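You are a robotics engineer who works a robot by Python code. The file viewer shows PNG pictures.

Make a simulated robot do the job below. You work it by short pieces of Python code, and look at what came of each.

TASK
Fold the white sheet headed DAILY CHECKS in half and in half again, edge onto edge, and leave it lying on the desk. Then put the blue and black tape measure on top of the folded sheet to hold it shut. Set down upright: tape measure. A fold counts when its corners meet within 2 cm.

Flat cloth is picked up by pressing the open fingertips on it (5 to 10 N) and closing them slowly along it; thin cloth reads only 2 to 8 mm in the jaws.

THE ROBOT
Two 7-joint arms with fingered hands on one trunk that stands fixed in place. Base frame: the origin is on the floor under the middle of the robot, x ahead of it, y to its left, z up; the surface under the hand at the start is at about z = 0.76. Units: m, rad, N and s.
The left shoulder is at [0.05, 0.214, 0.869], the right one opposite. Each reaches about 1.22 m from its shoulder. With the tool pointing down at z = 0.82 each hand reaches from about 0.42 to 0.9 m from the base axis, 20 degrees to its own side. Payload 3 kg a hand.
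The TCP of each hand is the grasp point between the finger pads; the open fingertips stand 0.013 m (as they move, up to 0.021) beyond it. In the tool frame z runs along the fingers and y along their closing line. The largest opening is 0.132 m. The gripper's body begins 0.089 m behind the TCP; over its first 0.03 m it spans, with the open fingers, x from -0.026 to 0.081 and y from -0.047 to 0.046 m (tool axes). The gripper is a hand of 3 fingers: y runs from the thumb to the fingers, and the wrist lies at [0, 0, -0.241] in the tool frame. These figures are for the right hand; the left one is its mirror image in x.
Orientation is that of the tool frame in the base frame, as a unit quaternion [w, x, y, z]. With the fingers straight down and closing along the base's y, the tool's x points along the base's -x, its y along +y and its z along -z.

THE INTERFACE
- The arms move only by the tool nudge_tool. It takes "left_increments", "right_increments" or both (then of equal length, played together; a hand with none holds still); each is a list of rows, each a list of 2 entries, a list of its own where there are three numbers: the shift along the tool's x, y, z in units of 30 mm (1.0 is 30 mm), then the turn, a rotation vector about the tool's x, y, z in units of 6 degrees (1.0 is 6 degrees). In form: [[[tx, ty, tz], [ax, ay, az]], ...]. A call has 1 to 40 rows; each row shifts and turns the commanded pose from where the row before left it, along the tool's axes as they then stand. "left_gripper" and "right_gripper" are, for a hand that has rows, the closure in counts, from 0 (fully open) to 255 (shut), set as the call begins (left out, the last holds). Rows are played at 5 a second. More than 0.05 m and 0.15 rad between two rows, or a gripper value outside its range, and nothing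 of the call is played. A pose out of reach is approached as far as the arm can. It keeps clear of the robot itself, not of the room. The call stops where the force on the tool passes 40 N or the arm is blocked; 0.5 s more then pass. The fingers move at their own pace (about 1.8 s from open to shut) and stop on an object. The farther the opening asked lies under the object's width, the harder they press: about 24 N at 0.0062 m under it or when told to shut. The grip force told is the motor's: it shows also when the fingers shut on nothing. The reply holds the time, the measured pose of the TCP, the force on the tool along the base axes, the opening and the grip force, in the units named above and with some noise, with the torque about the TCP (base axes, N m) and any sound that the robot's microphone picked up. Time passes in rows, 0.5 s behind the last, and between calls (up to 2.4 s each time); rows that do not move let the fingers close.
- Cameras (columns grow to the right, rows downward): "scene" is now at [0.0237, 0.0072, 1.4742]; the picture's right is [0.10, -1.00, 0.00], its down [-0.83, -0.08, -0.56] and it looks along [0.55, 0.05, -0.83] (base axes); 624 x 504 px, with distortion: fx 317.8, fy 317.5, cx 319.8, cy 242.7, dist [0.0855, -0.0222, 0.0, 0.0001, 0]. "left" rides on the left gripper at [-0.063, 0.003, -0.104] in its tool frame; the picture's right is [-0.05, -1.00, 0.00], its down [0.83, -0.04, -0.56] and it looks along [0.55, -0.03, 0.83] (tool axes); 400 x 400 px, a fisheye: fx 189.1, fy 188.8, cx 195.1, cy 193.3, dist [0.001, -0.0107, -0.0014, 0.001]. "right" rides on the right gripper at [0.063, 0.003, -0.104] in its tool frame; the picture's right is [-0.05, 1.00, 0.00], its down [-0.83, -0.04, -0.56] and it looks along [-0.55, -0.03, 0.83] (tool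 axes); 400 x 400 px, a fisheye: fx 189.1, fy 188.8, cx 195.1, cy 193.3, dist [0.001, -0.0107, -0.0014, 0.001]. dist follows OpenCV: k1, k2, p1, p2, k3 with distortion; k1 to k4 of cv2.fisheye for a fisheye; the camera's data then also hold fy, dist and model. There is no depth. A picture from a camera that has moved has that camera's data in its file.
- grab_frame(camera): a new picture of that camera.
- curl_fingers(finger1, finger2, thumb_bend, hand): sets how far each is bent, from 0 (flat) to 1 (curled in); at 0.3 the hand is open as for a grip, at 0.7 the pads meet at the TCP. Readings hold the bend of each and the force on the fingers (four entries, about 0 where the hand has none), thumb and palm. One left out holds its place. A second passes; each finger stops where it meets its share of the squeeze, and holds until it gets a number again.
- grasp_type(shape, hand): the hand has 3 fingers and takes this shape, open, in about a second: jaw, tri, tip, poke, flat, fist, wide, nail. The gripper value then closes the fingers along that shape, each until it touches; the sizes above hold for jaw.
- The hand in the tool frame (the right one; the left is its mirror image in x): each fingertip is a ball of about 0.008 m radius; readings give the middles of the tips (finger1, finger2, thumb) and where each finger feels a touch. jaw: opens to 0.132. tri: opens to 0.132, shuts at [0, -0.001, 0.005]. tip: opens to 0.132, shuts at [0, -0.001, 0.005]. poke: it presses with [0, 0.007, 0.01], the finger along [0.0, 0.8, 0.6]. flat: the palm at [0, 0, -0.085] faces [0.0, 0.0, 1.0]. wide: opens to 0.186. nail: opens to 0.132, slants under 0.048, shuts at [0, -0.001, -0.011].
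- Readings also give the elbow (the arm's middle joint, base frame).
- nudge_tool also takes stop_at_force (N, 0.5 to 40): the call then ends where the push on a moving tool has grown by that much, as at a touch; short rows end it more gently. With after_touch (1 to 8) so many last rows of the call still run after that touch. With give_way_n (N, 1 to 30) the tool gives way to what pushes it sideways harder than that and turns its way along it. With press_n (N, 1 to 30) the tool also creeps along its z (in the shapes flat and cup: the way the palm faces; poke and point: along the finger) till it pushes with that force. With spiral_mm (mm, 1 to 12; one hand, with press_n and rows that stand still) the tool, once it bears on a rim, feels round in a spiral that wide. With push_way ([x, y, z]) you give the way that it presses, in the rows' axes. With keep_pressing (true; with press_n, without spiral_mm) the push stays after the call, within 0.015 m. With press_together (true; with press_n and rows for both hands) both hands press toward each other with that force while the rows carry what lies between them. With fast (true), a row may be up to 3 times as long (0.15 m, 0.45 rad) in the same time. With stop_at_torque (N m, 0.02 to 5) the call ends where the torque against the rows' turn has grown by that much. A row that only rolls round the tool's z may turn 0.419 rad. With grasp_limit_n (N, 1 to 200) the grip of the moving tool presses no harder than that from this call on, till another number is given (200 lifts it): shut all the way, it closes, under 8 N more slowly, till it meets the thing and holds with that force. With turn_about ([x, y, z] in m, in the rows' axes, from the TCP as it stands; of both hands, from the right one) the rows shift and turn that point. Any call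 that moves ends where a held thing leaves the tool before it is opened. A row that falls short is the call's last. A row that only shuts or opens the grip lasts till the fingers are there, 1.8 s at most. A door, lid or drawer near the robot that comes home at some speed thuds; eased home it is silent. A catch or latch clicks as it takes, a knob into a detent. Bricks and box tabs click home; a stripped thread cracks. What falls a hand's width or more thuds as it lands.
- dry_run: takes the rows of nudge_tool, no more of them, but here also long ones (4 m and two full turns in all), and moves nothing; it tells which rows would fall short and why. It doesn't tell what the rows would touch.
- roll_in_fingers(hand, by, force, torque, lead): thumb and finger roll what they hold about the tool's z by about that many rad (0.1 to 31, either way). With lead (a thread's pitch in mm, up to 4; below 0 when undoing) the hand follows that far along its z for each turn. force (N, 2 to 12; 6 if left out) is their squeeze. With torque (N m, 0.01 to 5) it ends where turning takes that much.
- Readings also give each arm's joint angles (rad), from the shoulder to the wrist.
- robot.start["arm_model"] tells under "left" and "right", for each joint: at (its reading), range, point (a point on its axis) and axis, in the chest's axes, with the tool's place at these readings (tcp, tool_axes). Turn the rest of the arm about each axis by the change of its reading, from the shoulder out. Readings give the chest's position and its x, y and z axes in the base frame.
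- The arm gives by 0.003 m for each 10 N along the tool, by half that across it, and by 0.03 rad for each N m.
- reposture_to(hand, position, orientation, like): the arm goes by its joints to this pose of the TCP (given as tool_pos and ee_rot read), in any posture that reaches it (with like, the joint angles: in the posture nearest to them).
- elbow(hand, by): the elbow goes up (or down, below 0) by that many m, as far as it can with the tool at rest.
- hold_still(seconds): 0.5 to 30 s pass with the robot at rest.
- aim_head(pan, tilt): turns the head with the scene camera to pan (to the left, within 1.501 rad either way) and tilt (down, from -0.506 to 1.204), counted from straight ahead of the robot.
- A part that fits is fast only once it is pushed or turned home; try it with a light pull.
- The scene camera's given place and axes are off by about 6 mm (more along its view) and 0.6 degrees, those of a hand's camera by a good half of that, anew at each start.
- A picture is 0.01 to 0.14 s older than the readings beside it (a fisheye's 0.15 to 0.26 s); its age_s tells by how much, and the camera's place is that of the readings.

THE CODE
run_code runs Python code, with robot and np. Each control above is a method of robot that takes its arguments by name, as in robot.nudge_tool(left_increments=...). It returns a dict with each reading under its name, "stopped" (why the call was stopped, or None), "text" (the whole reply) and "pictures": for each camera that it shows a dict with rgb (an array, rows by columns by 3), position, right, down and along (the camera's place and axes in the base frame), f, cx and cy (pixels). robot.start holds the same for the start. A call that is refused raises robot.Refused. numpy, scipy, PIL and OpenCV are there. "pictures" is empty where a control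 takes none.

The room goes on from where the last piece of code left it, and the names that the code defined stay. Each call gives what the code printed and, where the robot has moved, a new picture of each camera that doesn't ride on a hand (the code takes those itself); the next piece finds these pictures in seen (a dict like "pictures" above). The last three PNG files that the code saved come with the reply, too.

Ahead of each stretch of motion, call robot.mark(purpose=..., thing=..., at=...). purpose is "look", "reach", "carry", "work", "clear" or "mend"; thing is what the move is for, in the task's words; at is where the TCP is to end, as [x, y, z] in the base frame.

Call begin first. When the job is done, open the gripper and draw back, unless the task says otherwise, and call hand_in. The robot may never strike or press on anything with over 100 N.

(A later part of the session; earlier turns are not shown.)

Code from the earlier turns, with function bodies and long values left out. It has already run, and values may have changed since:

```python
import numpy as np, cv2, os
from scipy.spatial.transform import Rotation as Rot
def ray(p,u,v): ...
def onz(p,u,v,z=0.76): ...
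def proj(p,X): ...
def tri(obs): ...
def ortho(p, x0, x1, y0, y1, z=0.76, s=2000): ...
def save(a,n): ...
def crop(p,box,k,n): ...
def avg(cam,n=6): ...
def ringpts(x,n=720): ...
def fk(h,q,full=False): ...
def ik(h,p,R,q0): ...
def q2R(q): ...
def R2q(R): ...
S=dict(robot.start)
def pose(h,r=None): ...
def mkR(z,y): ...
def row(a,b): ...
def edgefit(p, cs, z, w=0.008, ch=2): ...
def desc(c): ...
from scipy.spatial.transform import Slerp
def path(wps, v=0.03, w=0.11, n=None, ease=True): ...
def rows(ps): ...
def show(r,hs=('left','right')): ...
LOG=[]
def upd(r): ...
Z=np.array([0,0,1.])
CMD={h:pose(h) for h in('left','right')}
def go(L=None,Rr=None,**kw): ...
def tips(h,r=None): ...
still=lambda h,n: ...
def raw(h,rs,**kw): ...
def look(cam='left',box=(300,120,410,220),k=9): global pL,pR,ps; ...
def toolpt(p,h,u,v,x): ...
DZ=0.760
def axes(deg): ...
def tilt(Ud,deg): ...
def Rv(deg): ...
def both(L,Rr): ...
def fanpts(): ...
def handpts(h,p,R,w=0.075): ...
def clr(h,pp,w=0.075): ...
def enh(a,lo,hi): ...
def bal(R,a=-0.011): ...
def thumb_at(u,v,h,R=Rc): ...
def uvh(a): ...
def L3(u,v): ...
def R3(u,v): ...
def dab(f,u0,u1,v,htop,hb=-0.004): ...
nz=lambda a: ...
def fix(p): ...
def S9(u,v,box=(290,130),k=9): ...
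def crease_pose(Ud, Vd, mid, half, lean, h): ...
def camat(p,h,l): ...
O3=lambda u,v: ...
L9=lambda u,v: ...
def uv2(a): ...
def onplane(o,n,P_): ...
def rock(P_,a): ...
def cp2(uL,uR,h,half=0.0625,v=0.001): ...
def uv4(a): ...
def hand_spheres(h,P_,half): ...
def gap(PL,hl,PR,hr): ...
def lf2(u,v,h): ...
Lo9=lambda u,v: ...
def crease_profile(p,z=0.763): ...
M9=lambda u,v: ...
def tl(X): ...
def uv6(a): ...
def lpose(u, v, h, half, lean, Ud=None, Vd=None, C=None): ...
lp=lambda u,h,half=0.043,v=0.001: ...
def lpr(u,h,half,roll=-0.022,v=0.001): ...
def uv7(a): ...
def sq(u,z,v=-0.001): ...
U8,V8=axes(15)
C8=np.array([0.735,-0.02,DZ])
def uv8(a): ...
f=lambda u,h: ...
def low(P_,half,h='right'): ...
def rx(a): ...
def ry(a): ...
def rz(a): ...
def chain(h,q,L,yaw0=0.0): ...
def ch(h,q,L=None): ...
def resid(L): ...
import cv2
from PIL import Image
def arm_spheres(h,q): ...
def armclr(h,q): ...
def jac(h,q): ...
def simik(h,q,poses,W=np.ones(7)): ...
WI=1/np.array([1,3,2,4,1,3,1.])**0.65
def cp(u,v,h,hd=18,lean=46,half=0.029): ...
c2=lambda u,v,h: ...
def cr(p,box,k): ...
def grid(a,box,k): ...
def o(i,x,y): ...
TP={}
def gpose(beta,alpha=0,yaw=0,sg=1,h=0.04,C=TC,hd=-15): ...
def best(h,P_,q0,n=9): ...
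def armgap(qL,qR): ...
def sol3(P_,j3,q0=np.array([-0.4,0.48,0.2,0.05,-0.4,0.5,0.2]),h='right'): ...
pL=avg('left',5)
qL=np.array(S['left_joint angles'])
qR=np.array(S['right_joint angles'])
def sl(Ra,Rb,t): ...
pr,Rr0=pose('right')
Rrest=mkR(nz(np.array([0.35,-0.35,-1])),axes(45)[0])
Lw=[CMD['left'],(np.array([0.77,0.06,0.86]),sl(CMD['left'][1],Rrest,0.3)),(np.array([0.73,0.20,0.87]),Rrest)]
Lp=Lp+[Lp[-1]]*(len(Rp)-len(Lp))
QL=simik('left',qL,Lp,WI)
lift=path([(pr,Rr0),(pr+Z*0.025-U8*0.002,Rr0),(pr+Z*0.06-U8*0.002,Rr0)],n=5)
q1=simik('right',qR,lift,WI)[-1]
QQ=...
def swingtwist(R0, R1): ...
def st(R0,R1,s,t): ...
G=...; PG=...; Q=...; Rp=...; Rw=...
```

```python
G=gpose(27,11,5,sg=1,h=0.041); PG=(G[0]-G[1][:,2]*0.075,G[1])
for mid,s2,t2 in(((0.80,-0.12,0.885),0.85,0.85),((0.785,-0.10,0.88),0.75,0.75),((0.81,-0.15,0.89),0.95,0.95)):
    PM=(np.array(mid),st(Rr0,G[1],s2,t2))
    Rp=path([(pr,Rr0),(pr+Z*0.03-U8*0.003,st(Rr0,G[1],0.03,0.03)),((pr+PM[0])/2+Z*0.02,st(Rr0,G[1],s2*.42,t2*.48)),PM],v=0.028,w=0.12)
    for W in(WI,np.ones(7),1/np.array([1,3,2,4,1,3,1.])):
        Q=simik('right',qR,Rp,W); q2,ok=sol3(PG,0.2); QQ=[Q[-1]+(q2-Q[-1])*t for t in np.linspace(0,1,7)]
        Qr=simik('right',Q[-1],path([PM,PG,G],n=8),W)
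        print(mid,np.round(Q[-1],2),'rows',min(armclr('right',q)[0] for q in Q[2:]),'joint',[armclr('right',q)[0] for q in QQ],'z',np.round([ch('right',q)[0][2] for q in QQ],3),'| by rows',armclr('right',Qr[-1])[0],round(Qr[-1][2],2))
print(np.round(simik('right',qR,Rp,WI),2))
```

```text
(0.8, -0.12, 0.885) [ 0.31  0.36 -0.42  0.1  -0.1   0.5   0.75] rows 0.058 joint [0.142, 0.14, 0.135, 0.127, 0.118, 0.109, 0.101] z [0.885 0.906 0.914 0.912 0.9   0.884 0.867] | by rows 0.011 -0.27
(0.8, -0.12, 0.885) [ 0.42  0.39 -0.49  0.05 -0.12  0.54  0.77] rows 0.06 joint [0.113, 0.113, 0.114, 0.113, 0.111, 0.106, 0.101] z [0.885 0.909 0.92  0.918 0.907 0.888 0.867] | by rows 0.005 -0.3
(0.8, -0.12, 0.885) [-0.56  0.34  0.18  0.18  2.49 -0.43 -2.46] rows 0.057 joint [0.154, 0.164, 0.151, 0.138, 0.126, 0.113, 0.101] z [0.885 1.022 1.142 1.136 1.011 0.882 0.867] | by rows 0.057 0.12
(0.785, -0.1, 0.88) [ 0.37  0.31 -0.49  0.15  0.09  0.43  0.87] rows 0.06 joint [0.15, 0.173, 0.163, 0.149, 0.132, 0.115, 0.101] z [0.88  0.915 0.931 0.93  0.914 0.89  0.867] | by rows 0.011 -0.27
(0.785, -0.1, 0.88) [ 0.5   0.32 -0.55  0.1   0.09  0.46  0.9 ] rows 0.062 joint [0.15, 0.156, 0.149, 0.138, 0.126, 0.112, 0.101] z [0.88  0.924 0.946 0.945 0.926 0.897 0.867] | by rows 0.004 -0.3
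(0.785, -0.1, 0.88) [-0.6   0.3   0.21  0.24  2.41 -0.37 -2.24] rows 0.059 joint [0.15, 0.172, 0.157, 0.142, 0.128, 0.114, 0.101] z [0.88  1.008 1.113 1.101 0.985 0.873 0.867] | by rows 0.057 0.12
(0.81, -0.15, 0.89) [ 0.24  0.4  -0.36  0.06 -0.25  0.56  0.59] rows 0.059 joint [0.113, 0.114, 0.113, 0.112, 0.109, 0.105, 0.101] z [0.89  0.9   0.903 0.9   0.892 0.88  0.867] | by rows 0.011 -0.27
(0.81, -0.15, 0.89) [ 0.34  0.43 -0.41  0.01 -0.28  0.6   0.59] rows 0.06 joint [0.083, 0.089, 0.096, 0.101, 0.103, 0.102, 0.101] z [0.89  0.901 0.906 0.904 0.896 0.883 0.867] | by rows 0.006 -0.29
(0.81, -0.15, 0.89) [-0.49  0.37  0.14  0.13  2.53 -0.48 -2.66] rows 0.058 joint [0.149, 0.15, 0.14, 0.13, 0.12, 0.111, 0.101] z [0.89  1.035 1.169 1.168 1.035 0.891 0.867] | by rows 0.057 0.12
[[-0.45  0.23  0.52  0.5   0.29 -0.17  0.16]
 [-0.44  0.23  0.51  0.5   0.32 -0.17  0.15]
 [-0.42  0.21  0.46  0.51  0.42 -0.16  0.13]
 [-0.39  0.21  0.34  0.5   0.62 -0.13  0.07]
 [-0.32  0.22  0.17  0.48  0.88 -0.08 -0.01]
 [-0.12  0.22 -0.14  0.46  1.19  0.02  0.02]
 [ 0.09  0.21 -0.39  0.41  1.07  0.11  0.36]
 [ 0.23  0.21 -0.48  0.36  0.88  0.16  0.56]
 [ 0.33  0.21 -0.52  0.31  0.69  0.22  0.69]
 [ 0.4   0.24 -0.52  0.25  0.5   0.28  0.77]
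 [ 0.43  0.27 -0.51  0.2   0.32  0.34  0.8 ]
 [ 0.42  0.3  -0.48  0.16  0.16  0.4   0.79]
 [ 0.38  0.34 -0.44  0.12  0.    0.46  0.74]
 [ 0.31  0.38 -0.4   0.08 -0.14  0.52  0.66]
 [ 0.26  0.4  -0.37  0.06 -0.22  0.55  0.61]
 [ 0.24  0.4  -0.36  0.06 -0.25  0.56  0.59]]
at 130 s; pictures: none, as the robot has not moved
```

```python
G=gpose(26,11,4,sg=-1,h=0.041); PG=(G[0]-G[1][:,2]*0.078,G[1])
Rw=[(pr,Rr0),(pr+Z*0.03-U8*0.003,st(Rr0,G[1],0.03,0.02)),(np.array([0.77,-0.085,0.87]),st(Rr0,G[1],.45,.45)),(np.array([0.825,-0.165,0.895]),st(Rr0,G[1],.88,.88)),PG]
Rp=path(Rw,v=0.028,w=0.135); print(len(Rp))
PC=C8+U8*0.033-V8*0.02
PLc=gpose(26,11,4,sg=-1,h=0.047,C=PC,hd=21)
back=path([G,(G[0]+Z*0.05,G[1]),(np.array([0.82,-0.13,0.875]),sl(G[1],PLc[1],0.6)),(PLc[0]+Z*0.04,PLc[1]),PLc],v=0.03)
for W in(np.ones(7),1/np.array([1,3,2,4,1,3,1.]),WI):
    Q=simik('right',qR,Rp+path([PG,G],n=3),W); print([armclr('right',q)[0] for q in Q]); Qb=simik('right',Q[-1],back,W); print('  back',min(armclr('right',q)[0] for q in Qb),np.round(Qb[-1],2))
print(np.round(Q,2))
print([low(b,0.03) for b in Rp])
print(robot.dry_run(right_increments=rows(Rp+[G,(G[0]+Z*0.05,G[1]),(PLc[0]+Z*0.04,PLc[1]),PLc]))['text'])
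```

```text
21
[0.036, 0.041, 0.058, 0.085, 0.099, 0.106, 0.109, 0.112, 0.115, 0.118, 0.124, 0.131, 0.133, 0.135, 0.138, 0.14, 0.14, 0.14, 0.121, 0.102, 0.096, 0.096, 0.089, 0.07, 0.063]
  back 0.063 [-1.33  0.37  0.61  0.1   2.27 -0.37 -0.09]
[0.036, 0.041, 0.056, 0.08, 0.101, 0.106, 0.109, 0.112, 0.115, 0.118, 0.124, 0.131, 0.133, 0.135, 0.138, 0.14, 0.14, 0.14, 0.12, 0.104, 0.098, 0.098, 0.091, 0.066, 0.058]
  back 0.058 [-0.93  0.33  0.39  0.23  2.14 -0.33  0.24]
[0.036, 0.041, 0.057, 0.082, 0.101, 0.106, 0.109, 0.112, 0.115, 0.118, 0.124, 0.131, 0.133, 0.135, 0.138, 0.14, 0.14, 0.14, 0.121, 0.106, 0.1, 0.1, 0.092, 0.07, 0.062]
  back 0.062 [-1.1   0.33  0.5   0.19  2.12 -0.34  0.14]
[[-0.45  0.23  0.52  0.5   0.29 -0.17  0.16]
 [-0.44  0.23  0.51  0.5   0.33 -0.17  0.16]
 [-0.43  0.21  0.47  0.51  0.43 -0.16  0.15]
 [-0.44  0.2   0.43  0.5   0.61 -0.16  0.17]
 [-0.47  0.2   0.39  0.49  0.83 -0.16  0.18]
 [-0.48  0.2   0.35  0.47  1.07 -0.16  0.14]
 [-0.51  0.2   0.33  0.45  1.33 -0.16  0.06]
 [-0.55  0.2   0.34  0.43  1.56 -0.18 -0.05]
 [-0.61  0.21  0.37  0.39  1.73 -0.21 -0.14]
 [-0.67  0.22  0.39  0.36  1.87 -0.24 -0.2 ]
 [-0.71  0.23  0.39  0.33  1.96 -0.26 -0.17]
 [-0.74  0.24  0.39  0.3   2.01 -0.29 -0.11]
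 [-0.77  0.26  0.39  0.27  2.08 -0.32 -0.07]
 [-0.79  0.28  0.38  0.23  2.16 -0.35 -0.04]
 [-0.8   0.3   0.37  0.19  2.24 -0.38 -0.02]
 [-0.79  0.33  0.36  0.15  2.34 -0.42 -0.  ]
 [-0.75  0.37  0.33  0.1   2.43 -0.46  0.02]
 [-0.7   0.41  0.3   0.06  2.5  -0.5   0.06]
 [-0.63  0.44  0.27  0.02  2.55 -0.53  0.11]
 [-0.57  0.46  0.24 -0.    2.58 -0.55  0.15]
 [-0.55  0.47  0.23 -0.01  2.59 -0.55  0.16]
 [-0.55  0.47  0.23 -0.01  2.59 -0.55  0.16]
 [-0.55  0.48  0.24 -0.01  2.59 -0.54  0.16]
 [-0.54  0.49  0.26 -0.    2.62 -0.52  0.16]
 [-0.53  0.5   0.26 -0.    2.63 -0.51  0.15]]
[0.003, 0.009, 0.027, 0.042, 0.053, 0.062, 0.07, 0.076, 0.082, 0.087, 0.092, 0.097, 0.102, 0.106, 0.11, 0.112, 0.114, 0.112, 0.1, 0.091, 0.088]
right hand would fall short: row 10, 11, 12, 13, 14, 15, 16, 17, 18, 19, 20, 21, 22, 23, 24 (row 10: the arm would meet the other arm; short by 0.01 m and 0.14 rad; no clear posture reaches the last pose from here; it does with the tool turned by [0.209, -0.419, 0.227] rad about the base axes)
right fingertips at the last pose, as now bent (base frame): [[0.755, -0.057, 0.799], [0.745, -0.038, 0.788], [0.798, -0.019, 0.804]]
at 130 s; pictures: scene
```

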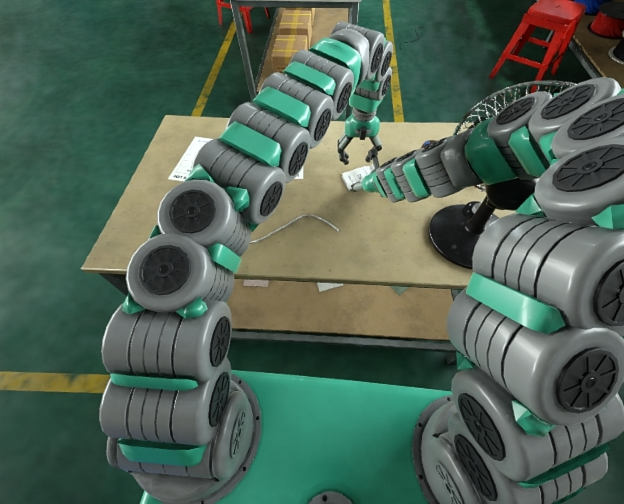

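```python
Rrest=mkR(nz(np.array([0.12,-0.42,-1])),axes(97)[0]); Prest=np.array([0.75,0.21,0.865])
Lw=[CMD['left'],(np.array([0.772,0.07,0.85]),sl(CMD['left'][1],Rrest,0.4)),(Prest,Rrest)]
Lp=path(Lw,v=0.035,w=0.11); print(len(Lp))
def camfor(p,h,P_):
    P1,R1_=pose(h); D=P_[1]@R1_.T; q=dict(p); q['position']=P_[0]+D@(np.array(p['position'])-P1)
    for k in('right','down','along'): q[k]=D@np.array(p[k])
    return q
print(proj(camfor(pL,'left',Lp[-1]),[PC,PC+Z*0.07,PC-U8*0.06,PC-V8*0.06])*3)
Rp1=[Rp[0]]*3+Rp; Lp1=Lp+[Lp[-1]]*(len(Rp1)-len(Lp))
QL=simik('left',qL,Lp1,WI); Q=simik('right',qR,Rp1,WI)
print([armgap(a,b) for a,b in zip(QL,Q)]); print([gap(a,0.033,b,0.03) for a,b in zip(Lp1,Rp1)]); print('placing',[armgap(QL[-1],b) for b in Qb])
print(robot.dry_run(**both(Lp1,Rp1+[G,(G[0]+Z*0.05,G[1]),(PLc[0]+Z*0.04,PLc[1]),PLc]))['text'])
```

```text
10
[[886.66427459 428.06062777]
 [982.51550099 469.65960676]
 [875.13170638 516.75845114]
 [939.22616277 416.25710261]]
[0.05, 0.054, 0.068, 0.096, 0.123, 0.15, 0.177, 0.207, 0.224, 0.228, 0.225, 0.224, 0.225, 0.226, 0.227, 0.223, 0.221, 0.222, 0.214, 0.206, 0.208, 0.22, 0.234, 0.239]
[0.025, 0.031, 0.047, 0.063, 0.085, 0.114, 0.134, 0.158, 0.174, 0.18, 0.182, 0.187, 0.194, 0.203, 0.207, 0.212, 0.215, 0.221, 0.229, 0.239, 0.25, 0.26, 0.266, 0.269]
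placing [0.243, 0.244, 0.245, 0.247, 0.236, 0.217, 0.201, 0.191, 0.182, 0.164, 0.141, 0.129, 0.124, 0.118, 0.117]
every row is in reach
left fingertips at the last pose, as now bent (base frame): [[0.762, 0.238, 0.848], [0.738, 0.236, 0.847], [0.755, 0.176, 0.875]]
right fingertips at the last pose, as now bent (base frame): [[0.755, -0.057, 0.799], [0.745, -0.038, 0.788], [0.798, -0.019, 0.804]]
at 130 s; pictures: scene
```

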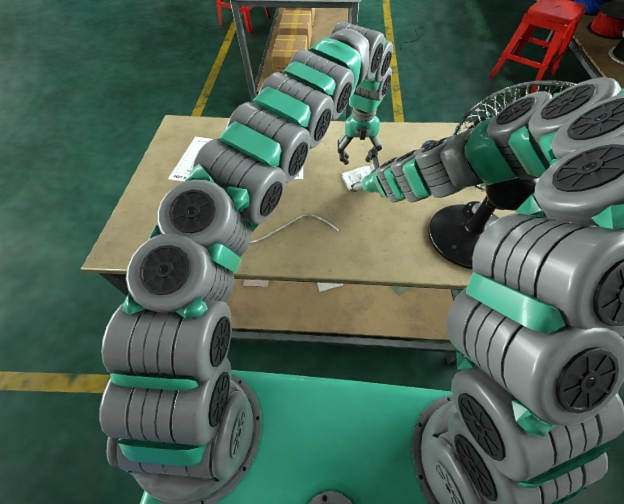

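```python
Prest=np.array([0.735,0.195,0.865])
Lw=[CMD['left'],(np.array([0.768,0.07,0.85]),sl(CMD['left'][1],Rrest,0.4)),(Prest,Rrest)]
Lp=path(Lw,v=0.035,w=0.11)
Rw[0]=CMD['right']; Rp=path(Rw,v=0.028,w=0.135)
Rp1=[Rp[0]]*2+Rp; Lp1=Lp+[Lp[-1]]*(len(Rp1)-len(Lp))
d=robot.dry_run(**both(Lp1,Rp1))['text']; print(d[:60])
assert d.startswith('every row')
robot.mark(purpose='reach',thing='blue and black tape measure',at=[float(x) for x in PG[0]])
r=go(L=Lp1,Rr=Rp1); show(r); print(armclr('right',np.array(S['right_joint angles'])),np.round(pose('right')[0]-PG[0],4))
look('left right')
```

```text
every row is in reach
left fingertips at the last pose, as n
t 135.0 stopped None
left p [0.7384, 0.1941, 0.8657] z [ 0.115 -0.38  -0.918] y [-0.087  0.917 -0.39 ] F [0.5, 0.6, 0.4] T [0.01, -0.01, -0.01] w 0.0485 g 0.0 
   ff [0.0, 0.0, 0.1, 0.0, 0.1, 0.0] tips [[-0.0125, 0.0327, 0.0061], [0.0121, 0.0328, 0.0052], [0.0, -0.0342, 0.0036]] bend [0.55, 0.55, 0.55] 
   q [0.084, 0.284, 0.065, 0.29, 0.361, 0.368, 1.337] elbow [0.4981, 0.291, 1.2642]
right p [0.8481, -0.2213, 0.8694] z [ 0.106 -0.457 -0.883] y [-0.98   0.102 -0.171] F [0.3, -1.8, -0.1] T [0.02, 0.04, 0.0] w 0.04 g 0.1 
   ff [0.1, 0.0, 0.0, 0.1, 0.0, 0.1] tips [[0.0124, 0.0274, 0.0046], [-0.0127, 0.0285, 0.0044], [0.0, -0.0293, 0.0038]] bend [0.58, 0.58, 0.58] 
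   q [-0.555, 0.478, 0.239, -0.017, 2.592, -0.555, 0.143] elbow [0.5649, -0.0796, 1.1305]
(0.098, 9, [0.59, -0.24, 1.07]) [ 0.0013 -0.0011 -0.0004]
at 135 s; pictures: scene, l.png, r.png, s.png
```

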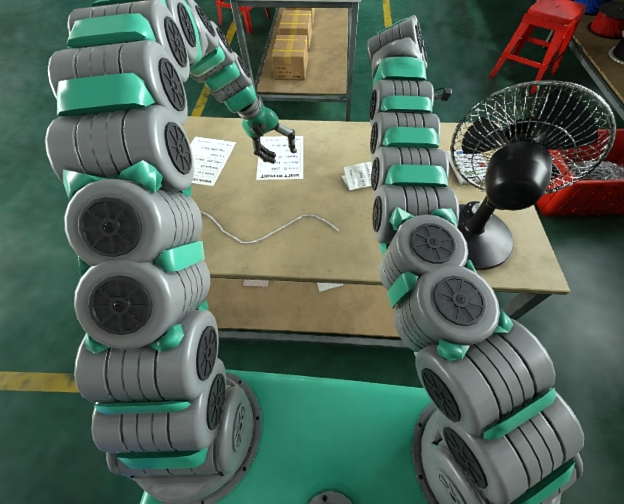

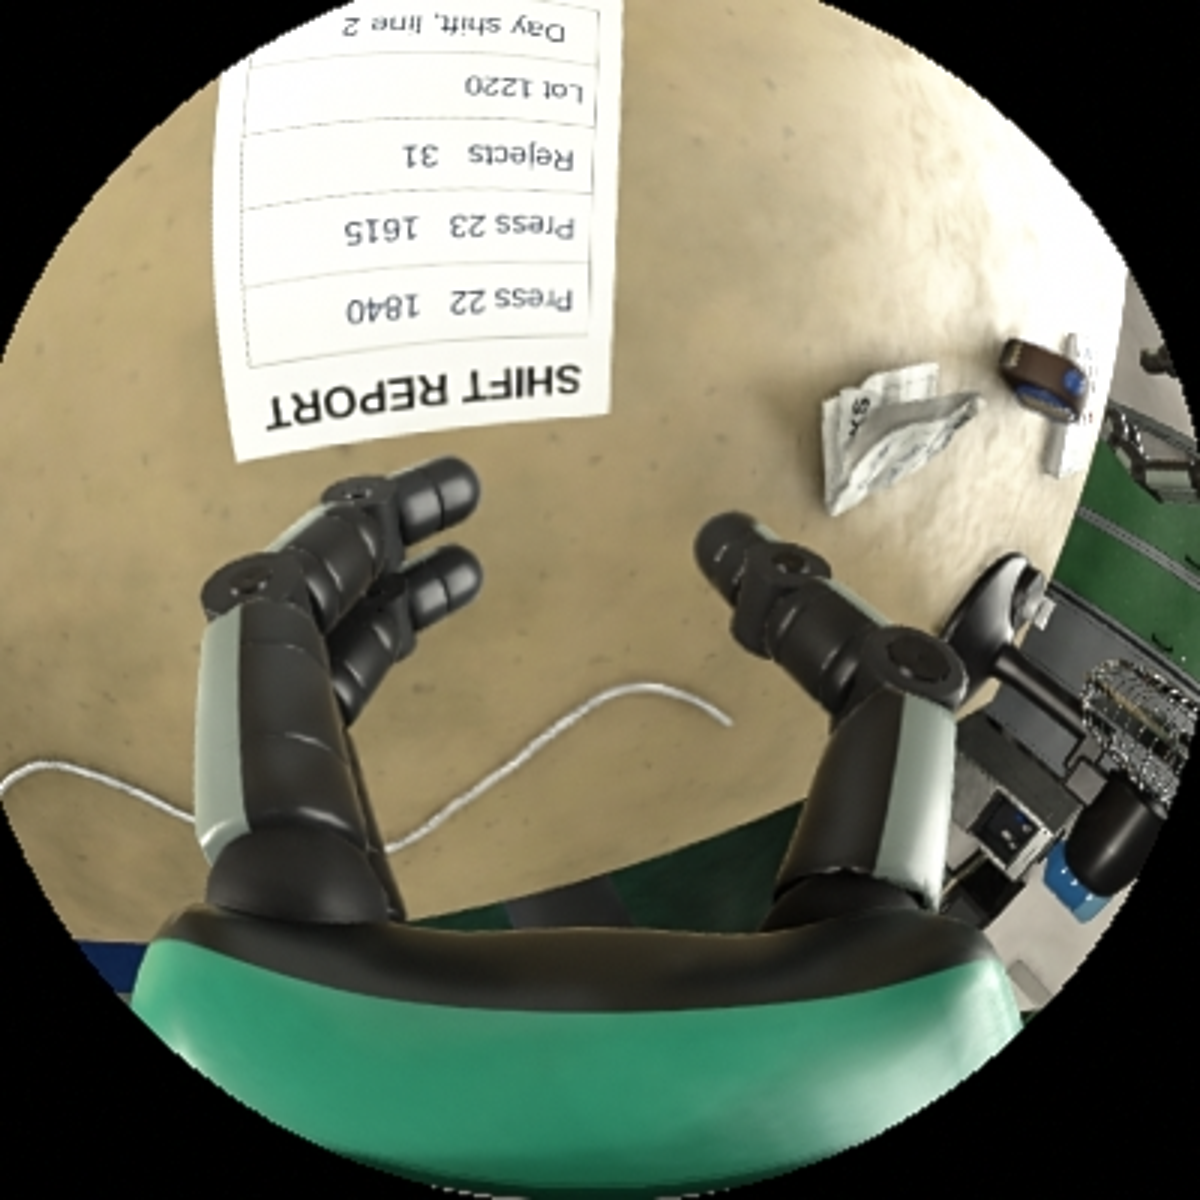

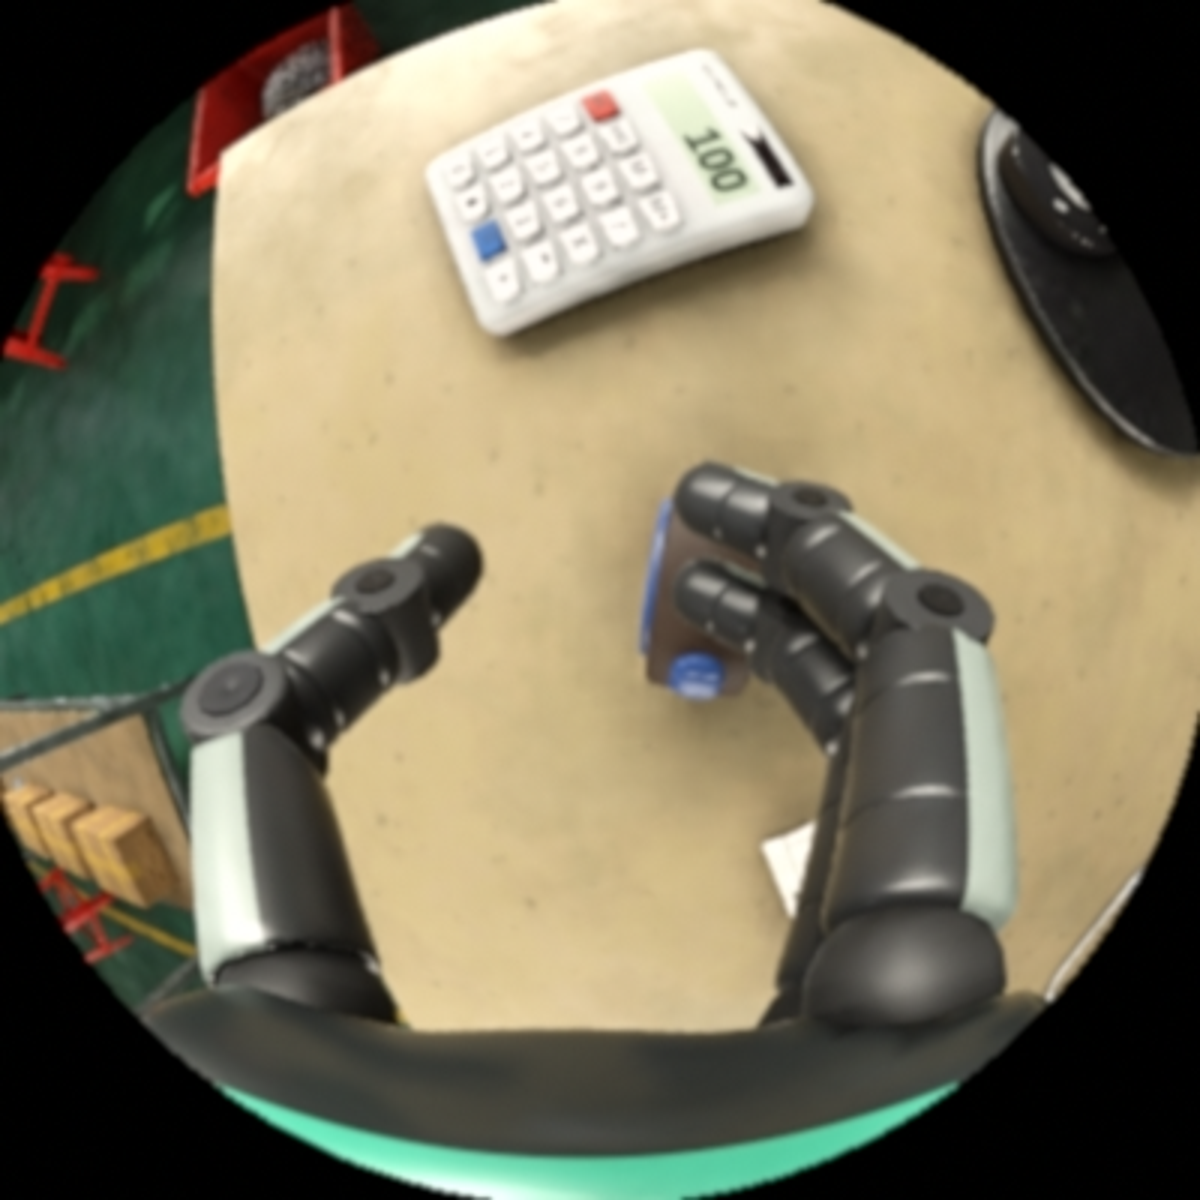

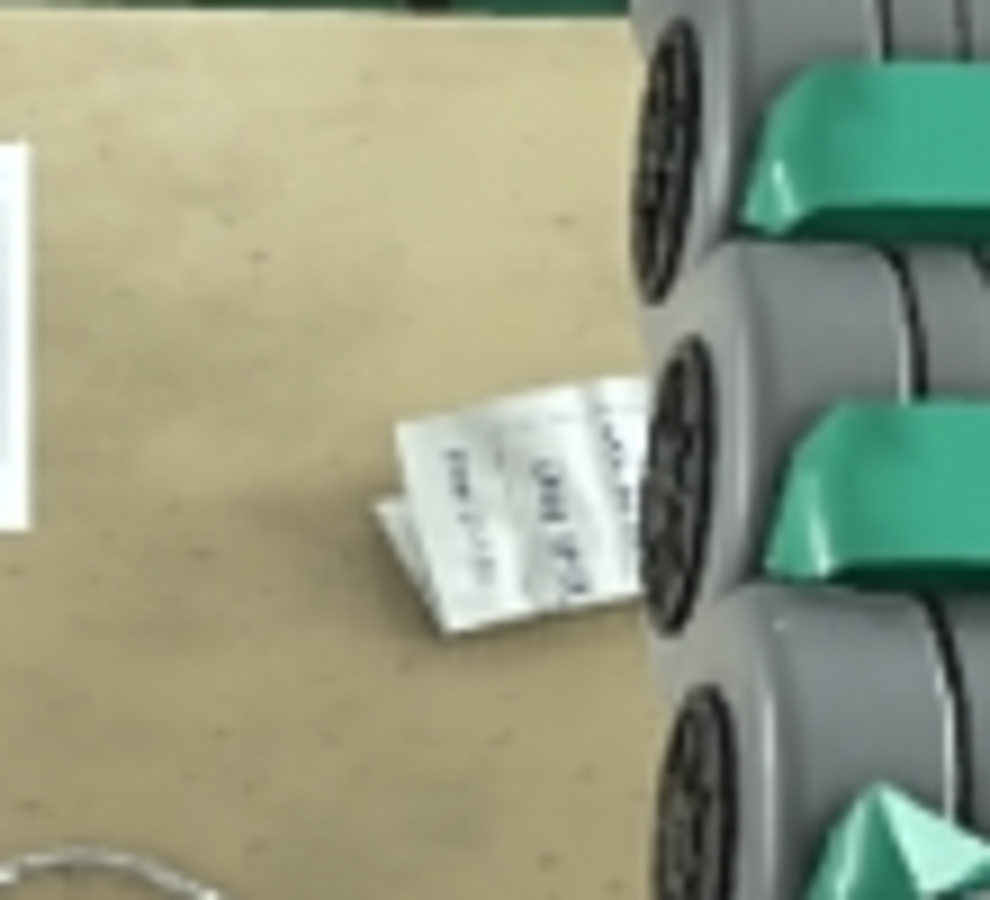

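```python
pL=avg('left',4); pR=avg('right',4)
for k in TP: print(k,np.round(proj(pR,TP[k])*3)[0],np.round(proj(pL,TP[k])*3)[0])
X,res=tri([L3(1074,381),R3(697,676)]); print('button now',X,res)
print(pR['position'],pR['along'],pR['right'],pR['down'],pose('right'))
print(onz(*R3(497,335),DZ),onz(*R3(808,228),DZ))
crop(pL,(260,100,380,190),10,'l.png'); crop(pR,(190,140,290,250),9,'r.png')
```

```text
near-left bottom [631. 533.] [1027.  352.]
near-right bottom [648. 378.] [1049.  387.]
clip bl [646. 484.] [1047.  374.]
clip br [654. 430.] [1053.  386.]
clip tl [631. 478.] [1094.  391.]
clip tr [649. 410.] [1097.  406.]
button [556. 512.] [1095.  360.]
hook near [608. 537.] [1039.  347.]
hook far [558. 530.] [1044.  326.]
button now [ 0.83220599 -0.17646176  0.8221642 ] [0.0036 0.0036]
[ 0.8226 -0.2276  0.9864] [ 0.2079  0.1076 -0.9722] [-0.9703  0.1486 -0.1911] [0.1238 0.983  0.1353] (array([ 0.8481, -0.2213,  0.8694]), array([[-0.16846602, -0.98000892,  0.10583821],
       [-0.8833337 ,  0.10244806, -0.45741225],
       [ 0.43742517, -0.17054888, -0.88293392]]))
[ 0.8938038 -0.3131379  0.76     ] [ 0.75382419 -0.33970049  0.76      ]
at 135 s; pictures: l.png, r.png
```

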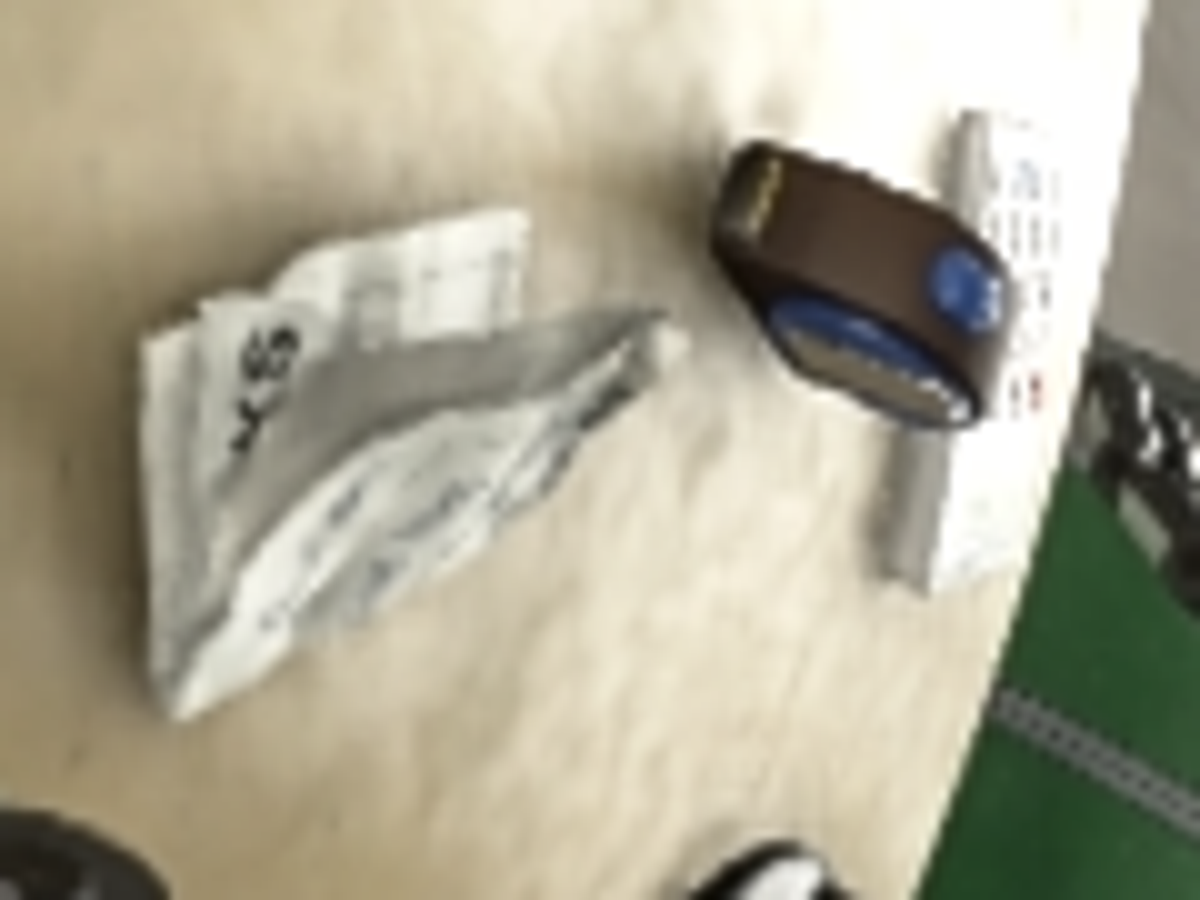

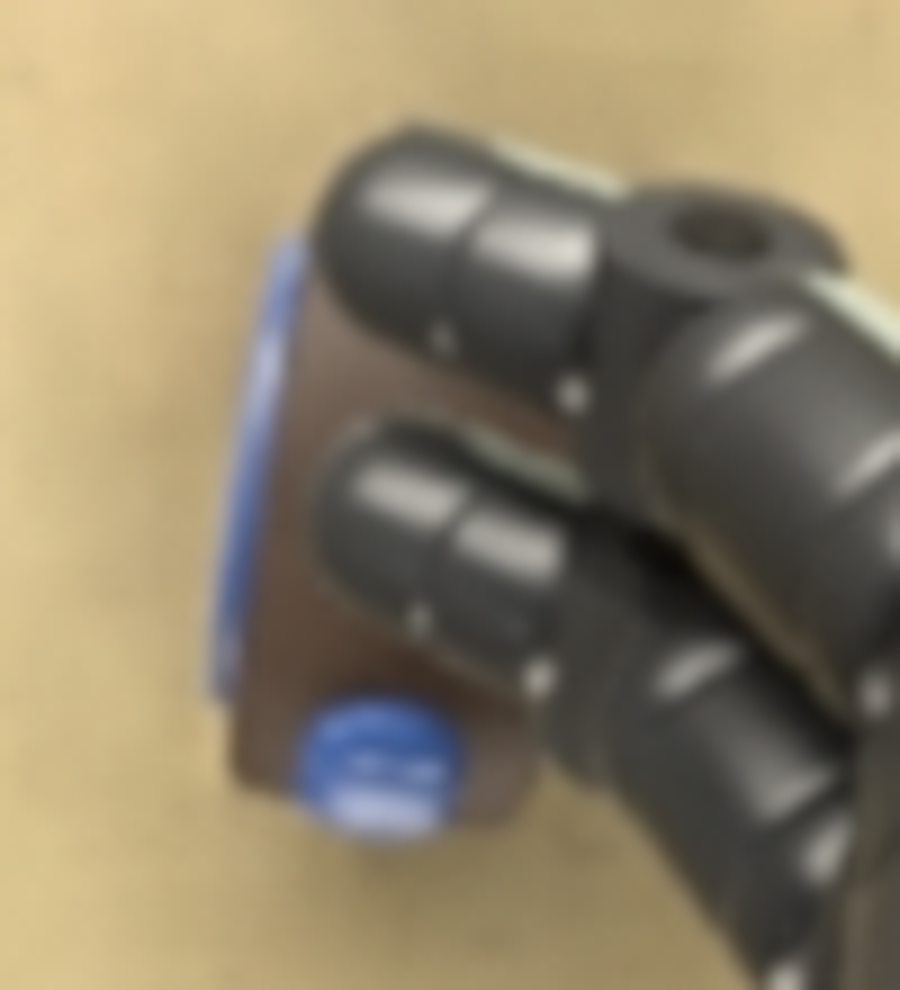

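```python
print(LOG[-1]['text'])
def Lc(x,y): return (pL,260+x/10-.5,100+y/10-.5)
def Rc(x,y): return (pR,190+x/9-.5,140+y/9-.5)
X,res=tri([Lc(967,287),Rc(380,765)]); print('button',X,res)
for nm,a in(('near-left bottom',(715,250)),('far-left bottom',(738,150)),('near-right bottom',(785,365))): print(nm,np.round(onz(*Lc(*a),DZ),4))
for a in((232,778),(520,825)): print('R left edge',[np.round(onz(*Rc(*a),DZ+h),4) for h in(0.03,0.045)])
for a in((212,690),(278,240)): print('R far plate',[np.round(onz(*Rc(*a),DZ+h),4) for h in(0.034,0.05)])
# same features as earlier, from the left camera now
print('hook near',np.round(onz(*Lc(752,232),0.7717),4),'hook far',np.round(onz(*Lc(778,165),0.7701),4))
print('calc',onz(*Lc(885,575),DZ),onz(*Lc(955,125),DZ))
```

```text
t: 135.0
left_tool_pos: [0.7384, 0.1941, 0.8657]
left_ee_rot: [0.048, -0.054, 0.978, -0.197]
left_wrist_force: [0.5, 0.6, 0.4]
left_wrist_torque: [0.01, -0.01, -0.01]
left_grip_width: 0.0485
left_grasp_force: 0.0
left_shape: jaw
left_bend: [0.55, 0.55, 0.55]
left_finger forces: [0.0, 0.0, 0.1, 0.0, 0.1, 0.0]
left_fingertips: [[-0.0125, 0.0327, 0.0061], [0.0121, 0.0328, 0.0052], [0.0, -0.0342, 0.0036]]
left_joint angles: [0.084, 0.284, 0.065, 0.29, 0.361, 0.368, 1.337]
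left_elbow: [0.4981, 0.291, 1.2642]
right_tool_pos: [0.8481, -0.2213, 0.8694]
right_ee_rot: [-0.113, -0.635, 0.734, -0.214]
right_wrist_force: [0.3, -1.8, -0.1]
right_wrist_torque: [0.02, 0.04, 0.0]
right_grip_width: 0.04
right_grasp_force: 0.1
right_shape: jaw
right_bend: [0.58, 0.58, 0.58]
right_finger forces: [0.1, 0.0, 0.0, 0.1, 0.0, 0.1]
right_fingertips: [[0.0124, 0.0274, 0.0046], [-0.0127, 0.0285, 0.0044], [0.0, -0.0293, 0.0038]]
right_joint angles: [-0.555, 0.478, 0.239, -0.017, 2.592, -0.555, 0.143]
right_elbow: [0.5649, -0.0796, 1.1305]
left joints allow a turn about the tool's z of: [4.363, -1.571]
right joints allow a turn about the tool's z of: [2.967, -3.316]
chest position: [-0.0008, -0.0004, 0.954]
chest axes: [[1.0, 0.0001, 0.0], [-0.0001, 1.0, 0.0], [0.0, 0.0, 1.0]]
head pan, tilt: [0.096, 0.981]
button [ 0.83000108 -0.17642045  0.8200814 ] [0.0012 0.0012]
near-left bottom [ 0.8191 -0.1672  0.76  ]
far-left bottom [ 0.8432 -0.1679  0.76  ]
near-right bottom [ 0.8012 -0.223   0.76  ]
R left edge [array([ 0.8479, -0.1676,  0.79  ]), array([ 0.8459, -0.1722,  0.805 ])]
R left edge [array([ 0.8138, -0.1577,  0.79  ]), array([ 0.8144, -0.163 ,  0.805 ])]
R far plate [array([ 0.8483, -0.1798,  0.794 ]), array([ 0.8462, -0.1838,  0.81  ])]
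R far plate [array([ 0.8336, -0.2305,  0.794 ]), array([ 0.8327, -0.2303,  0.81  ])]
hook near [ 0.8252 -0.1603  0.7717] hook far [ 0.8428 -0.1697  0.7701]
calc [ 0.75607725 -0.34632235  0.76      ] [ 0.88901259 -0.30902697  0.76      ]
at 135 s; pictures: none, as the robot has not moved
```

```python
TC2=np.array([0.821,-0.1995,DZ]); qR=np.array(S['right_joint angles']); CMD['right']=pose('right')
for beta,al in((20,0),(20,3),(16,2),(24,2)):
    G=gpose(beta,al,0,sg=-1,h=0.041,C=TC2,hd=-16); PG=(G[0]-G[1][:,2]*0.058,G[1])
    Rp=path([CMD['right'],PG],v=0.02,w=0.08)
    PLc=gpose(beta,al,0,sg=-1,h=0.047,C=PC,hd=21)
    Q=simik('right',qR,Rp+path([PG,G],n=3),WI)
    Qb=simik('right',Q[-1],path([G,(G[0]+Z*0.05,G[1]),(PLc[0]+Z*0.06,PLc[1]),PLc]),WI)
    print(beta,al,armclr('right',Q[-1]),np.round(Q[-1],2),np.round(np.linalg.norm(ch('right',Q[-1])[0]-G[0]),4),'place',np.round(Qb[-1],2),min(armgap(np.array(S['left_joint angles']),b) for b in Qb),[low(b,0.045) for b in Rp])
    print(robot.dry_run(right_increments=rows(Rp+[G,(G[0]+Z*0.05,G[1]),(PLc[0]+Z*0.04,PLc[1]),PLc]))['text'][:150])
```

```text
20 0 (0.032, 9, [0.63, -0.23, 1.07]) [-0.09  0.53 -0.06 -0.07  2.8  -0.66  0.37] 0.0001 place [-0.3   0.39 -0.08  0.17  2.85 -0.45  0.14] 0.091 [0.085, 0.085, 0.084, 0.082, 0.081, 0.08, 0.08]
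right hand would fall short: row 4, 5, 6, 7, 8 (row 4: joint 6 at its end (1 is at the shoulder); short by 0.007 m and 0.035 rad; another posture of t
20 3 (0.069, 9, [0.59, -0.23, 1.06]) [-0.47  0.52  0.2  -0.05  2.78 -0.61  0.25] 0.0 place [-0.96  0.4   0.38  0.12  2.52 -0.44 -0.03] 0.093 [0.085, 0.084, 0.083, 0.08, 0.078, 0.077]
every row is in reach
right fingertips at the last pose, as now bent (base frame): [[0.751, -0.054, 0.804], [0.743, -0.033, 0.796], [0.8, -0.021, 0.80
16 2 (0.058, 9, [0.59, -0.23, 1.06]) [-0.46  0.51  0.21 -0.04  2.84 -0.6   0.24] 0.0002 place [-0.86  0.39  0.34  0.12  2.61 -0.45 -0.05] 0.108 [0.085, 0.085, 0.084, 0.082, 0.081, 0.08, 0.08]
every row is in reach
right fingertips at the last pose, as now bent (base frame): [[0.751, -0.054, 0.804], [0.743, -0.032, 0.797], [0.8, -0.022, 0.80
24 2 (0.063, 9, [0.63, -0.22, 1.05]) [-0.28  0.53  0.05 -0.06  2.73 -0.64  0.32] 0.0 place [-0.4   0.38 -0.03  0.19  2.72 -0.42  0.2 ] 0.079 [0.085, 0.084, 0.082, 0.079, 0.077, 0.076]
right hand would fall short: row 4, 5, 6 (row 4: joint 6 at its end (1 is at the shoulder); short by 0.011 m and 0.035 rad; another posture of the arm
at 135 s; pictures: scene
```

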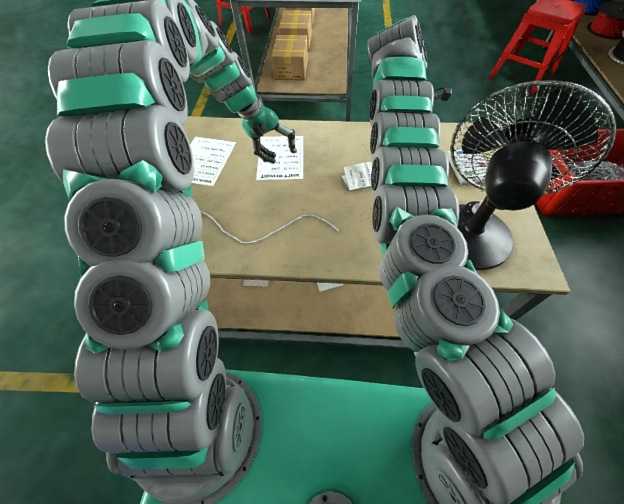

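```python
BETA,AL=20,5
G=gpose(BETA,AL,0,sg=-1,h=0.041,C=TC2,hd=-16); PG=(G[0]-G[1][:,2]*0.06,G[1])
Rp=path([CMD['right'],PG],v=0.02,w=0.08)
d=robot.dry_run(right_increments=rows(Rp+[G]))['text']; assert d.startswith('every row'),d
robot.mark(purpose='reach',thing='blue and black tape measure',at=[float(x) for x in G[0]])
r=go(Rr=Rp,right_gripper=105); show(r,['right']); print(armclr('right',np.array(S['right_joint angles'])),np.round(pose('right')[0]-PG[0],4))
look('left right')
a=np.array(Image.open('r.png')); Ut,Vt=axes(-16)
for h_ in(0.0,0.045):
    c=[TC2+Ut*(0.002+su*0.0165)+Vt*sv*0.033+Z*h_ for su,sv in((1,1),(1,-1),(-1,-1),(-1,1))]
    cv2.polylines(a,[np.round((proj(pR,c)+.5)*3).astype(np.int32)],True,(255,0,0) if h_ else (0,255,0),1)
Image.fromarray(a).save('r.png')
```

```text
t 136.4 stopped None
right p [0.82, -0.1775, 0.8573] z [-0.006 -0.354 -0.935] y [-0.966  0.245 -0.086] F [0.2, 0.1, 0.0] T [0.0, -0.01, 0.01] w 0.0775 g 0.0 
   ff [0.1, 0.0, 0.0, 0.0, 0.1, 0.1] tips [[0.0113, 0.0472, 0.0056], [-0.0117, 0.0466, 0.0057], [0.0002, -0.0472, 0.0043]] bend [0.46, 0.46, 0.47] 
   q [-0.436, 0.466, 0.154, -0.005, 2.723, -0.599, 0.311] elbow [0.5726, -0.0839, 1.1424]
(0.098, 9, [0.59, -0.24, 1.08]) [-0.0016  0.0009  0.0001]
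at 136 s; pictures: scene, l.png, s.png, r.png
```

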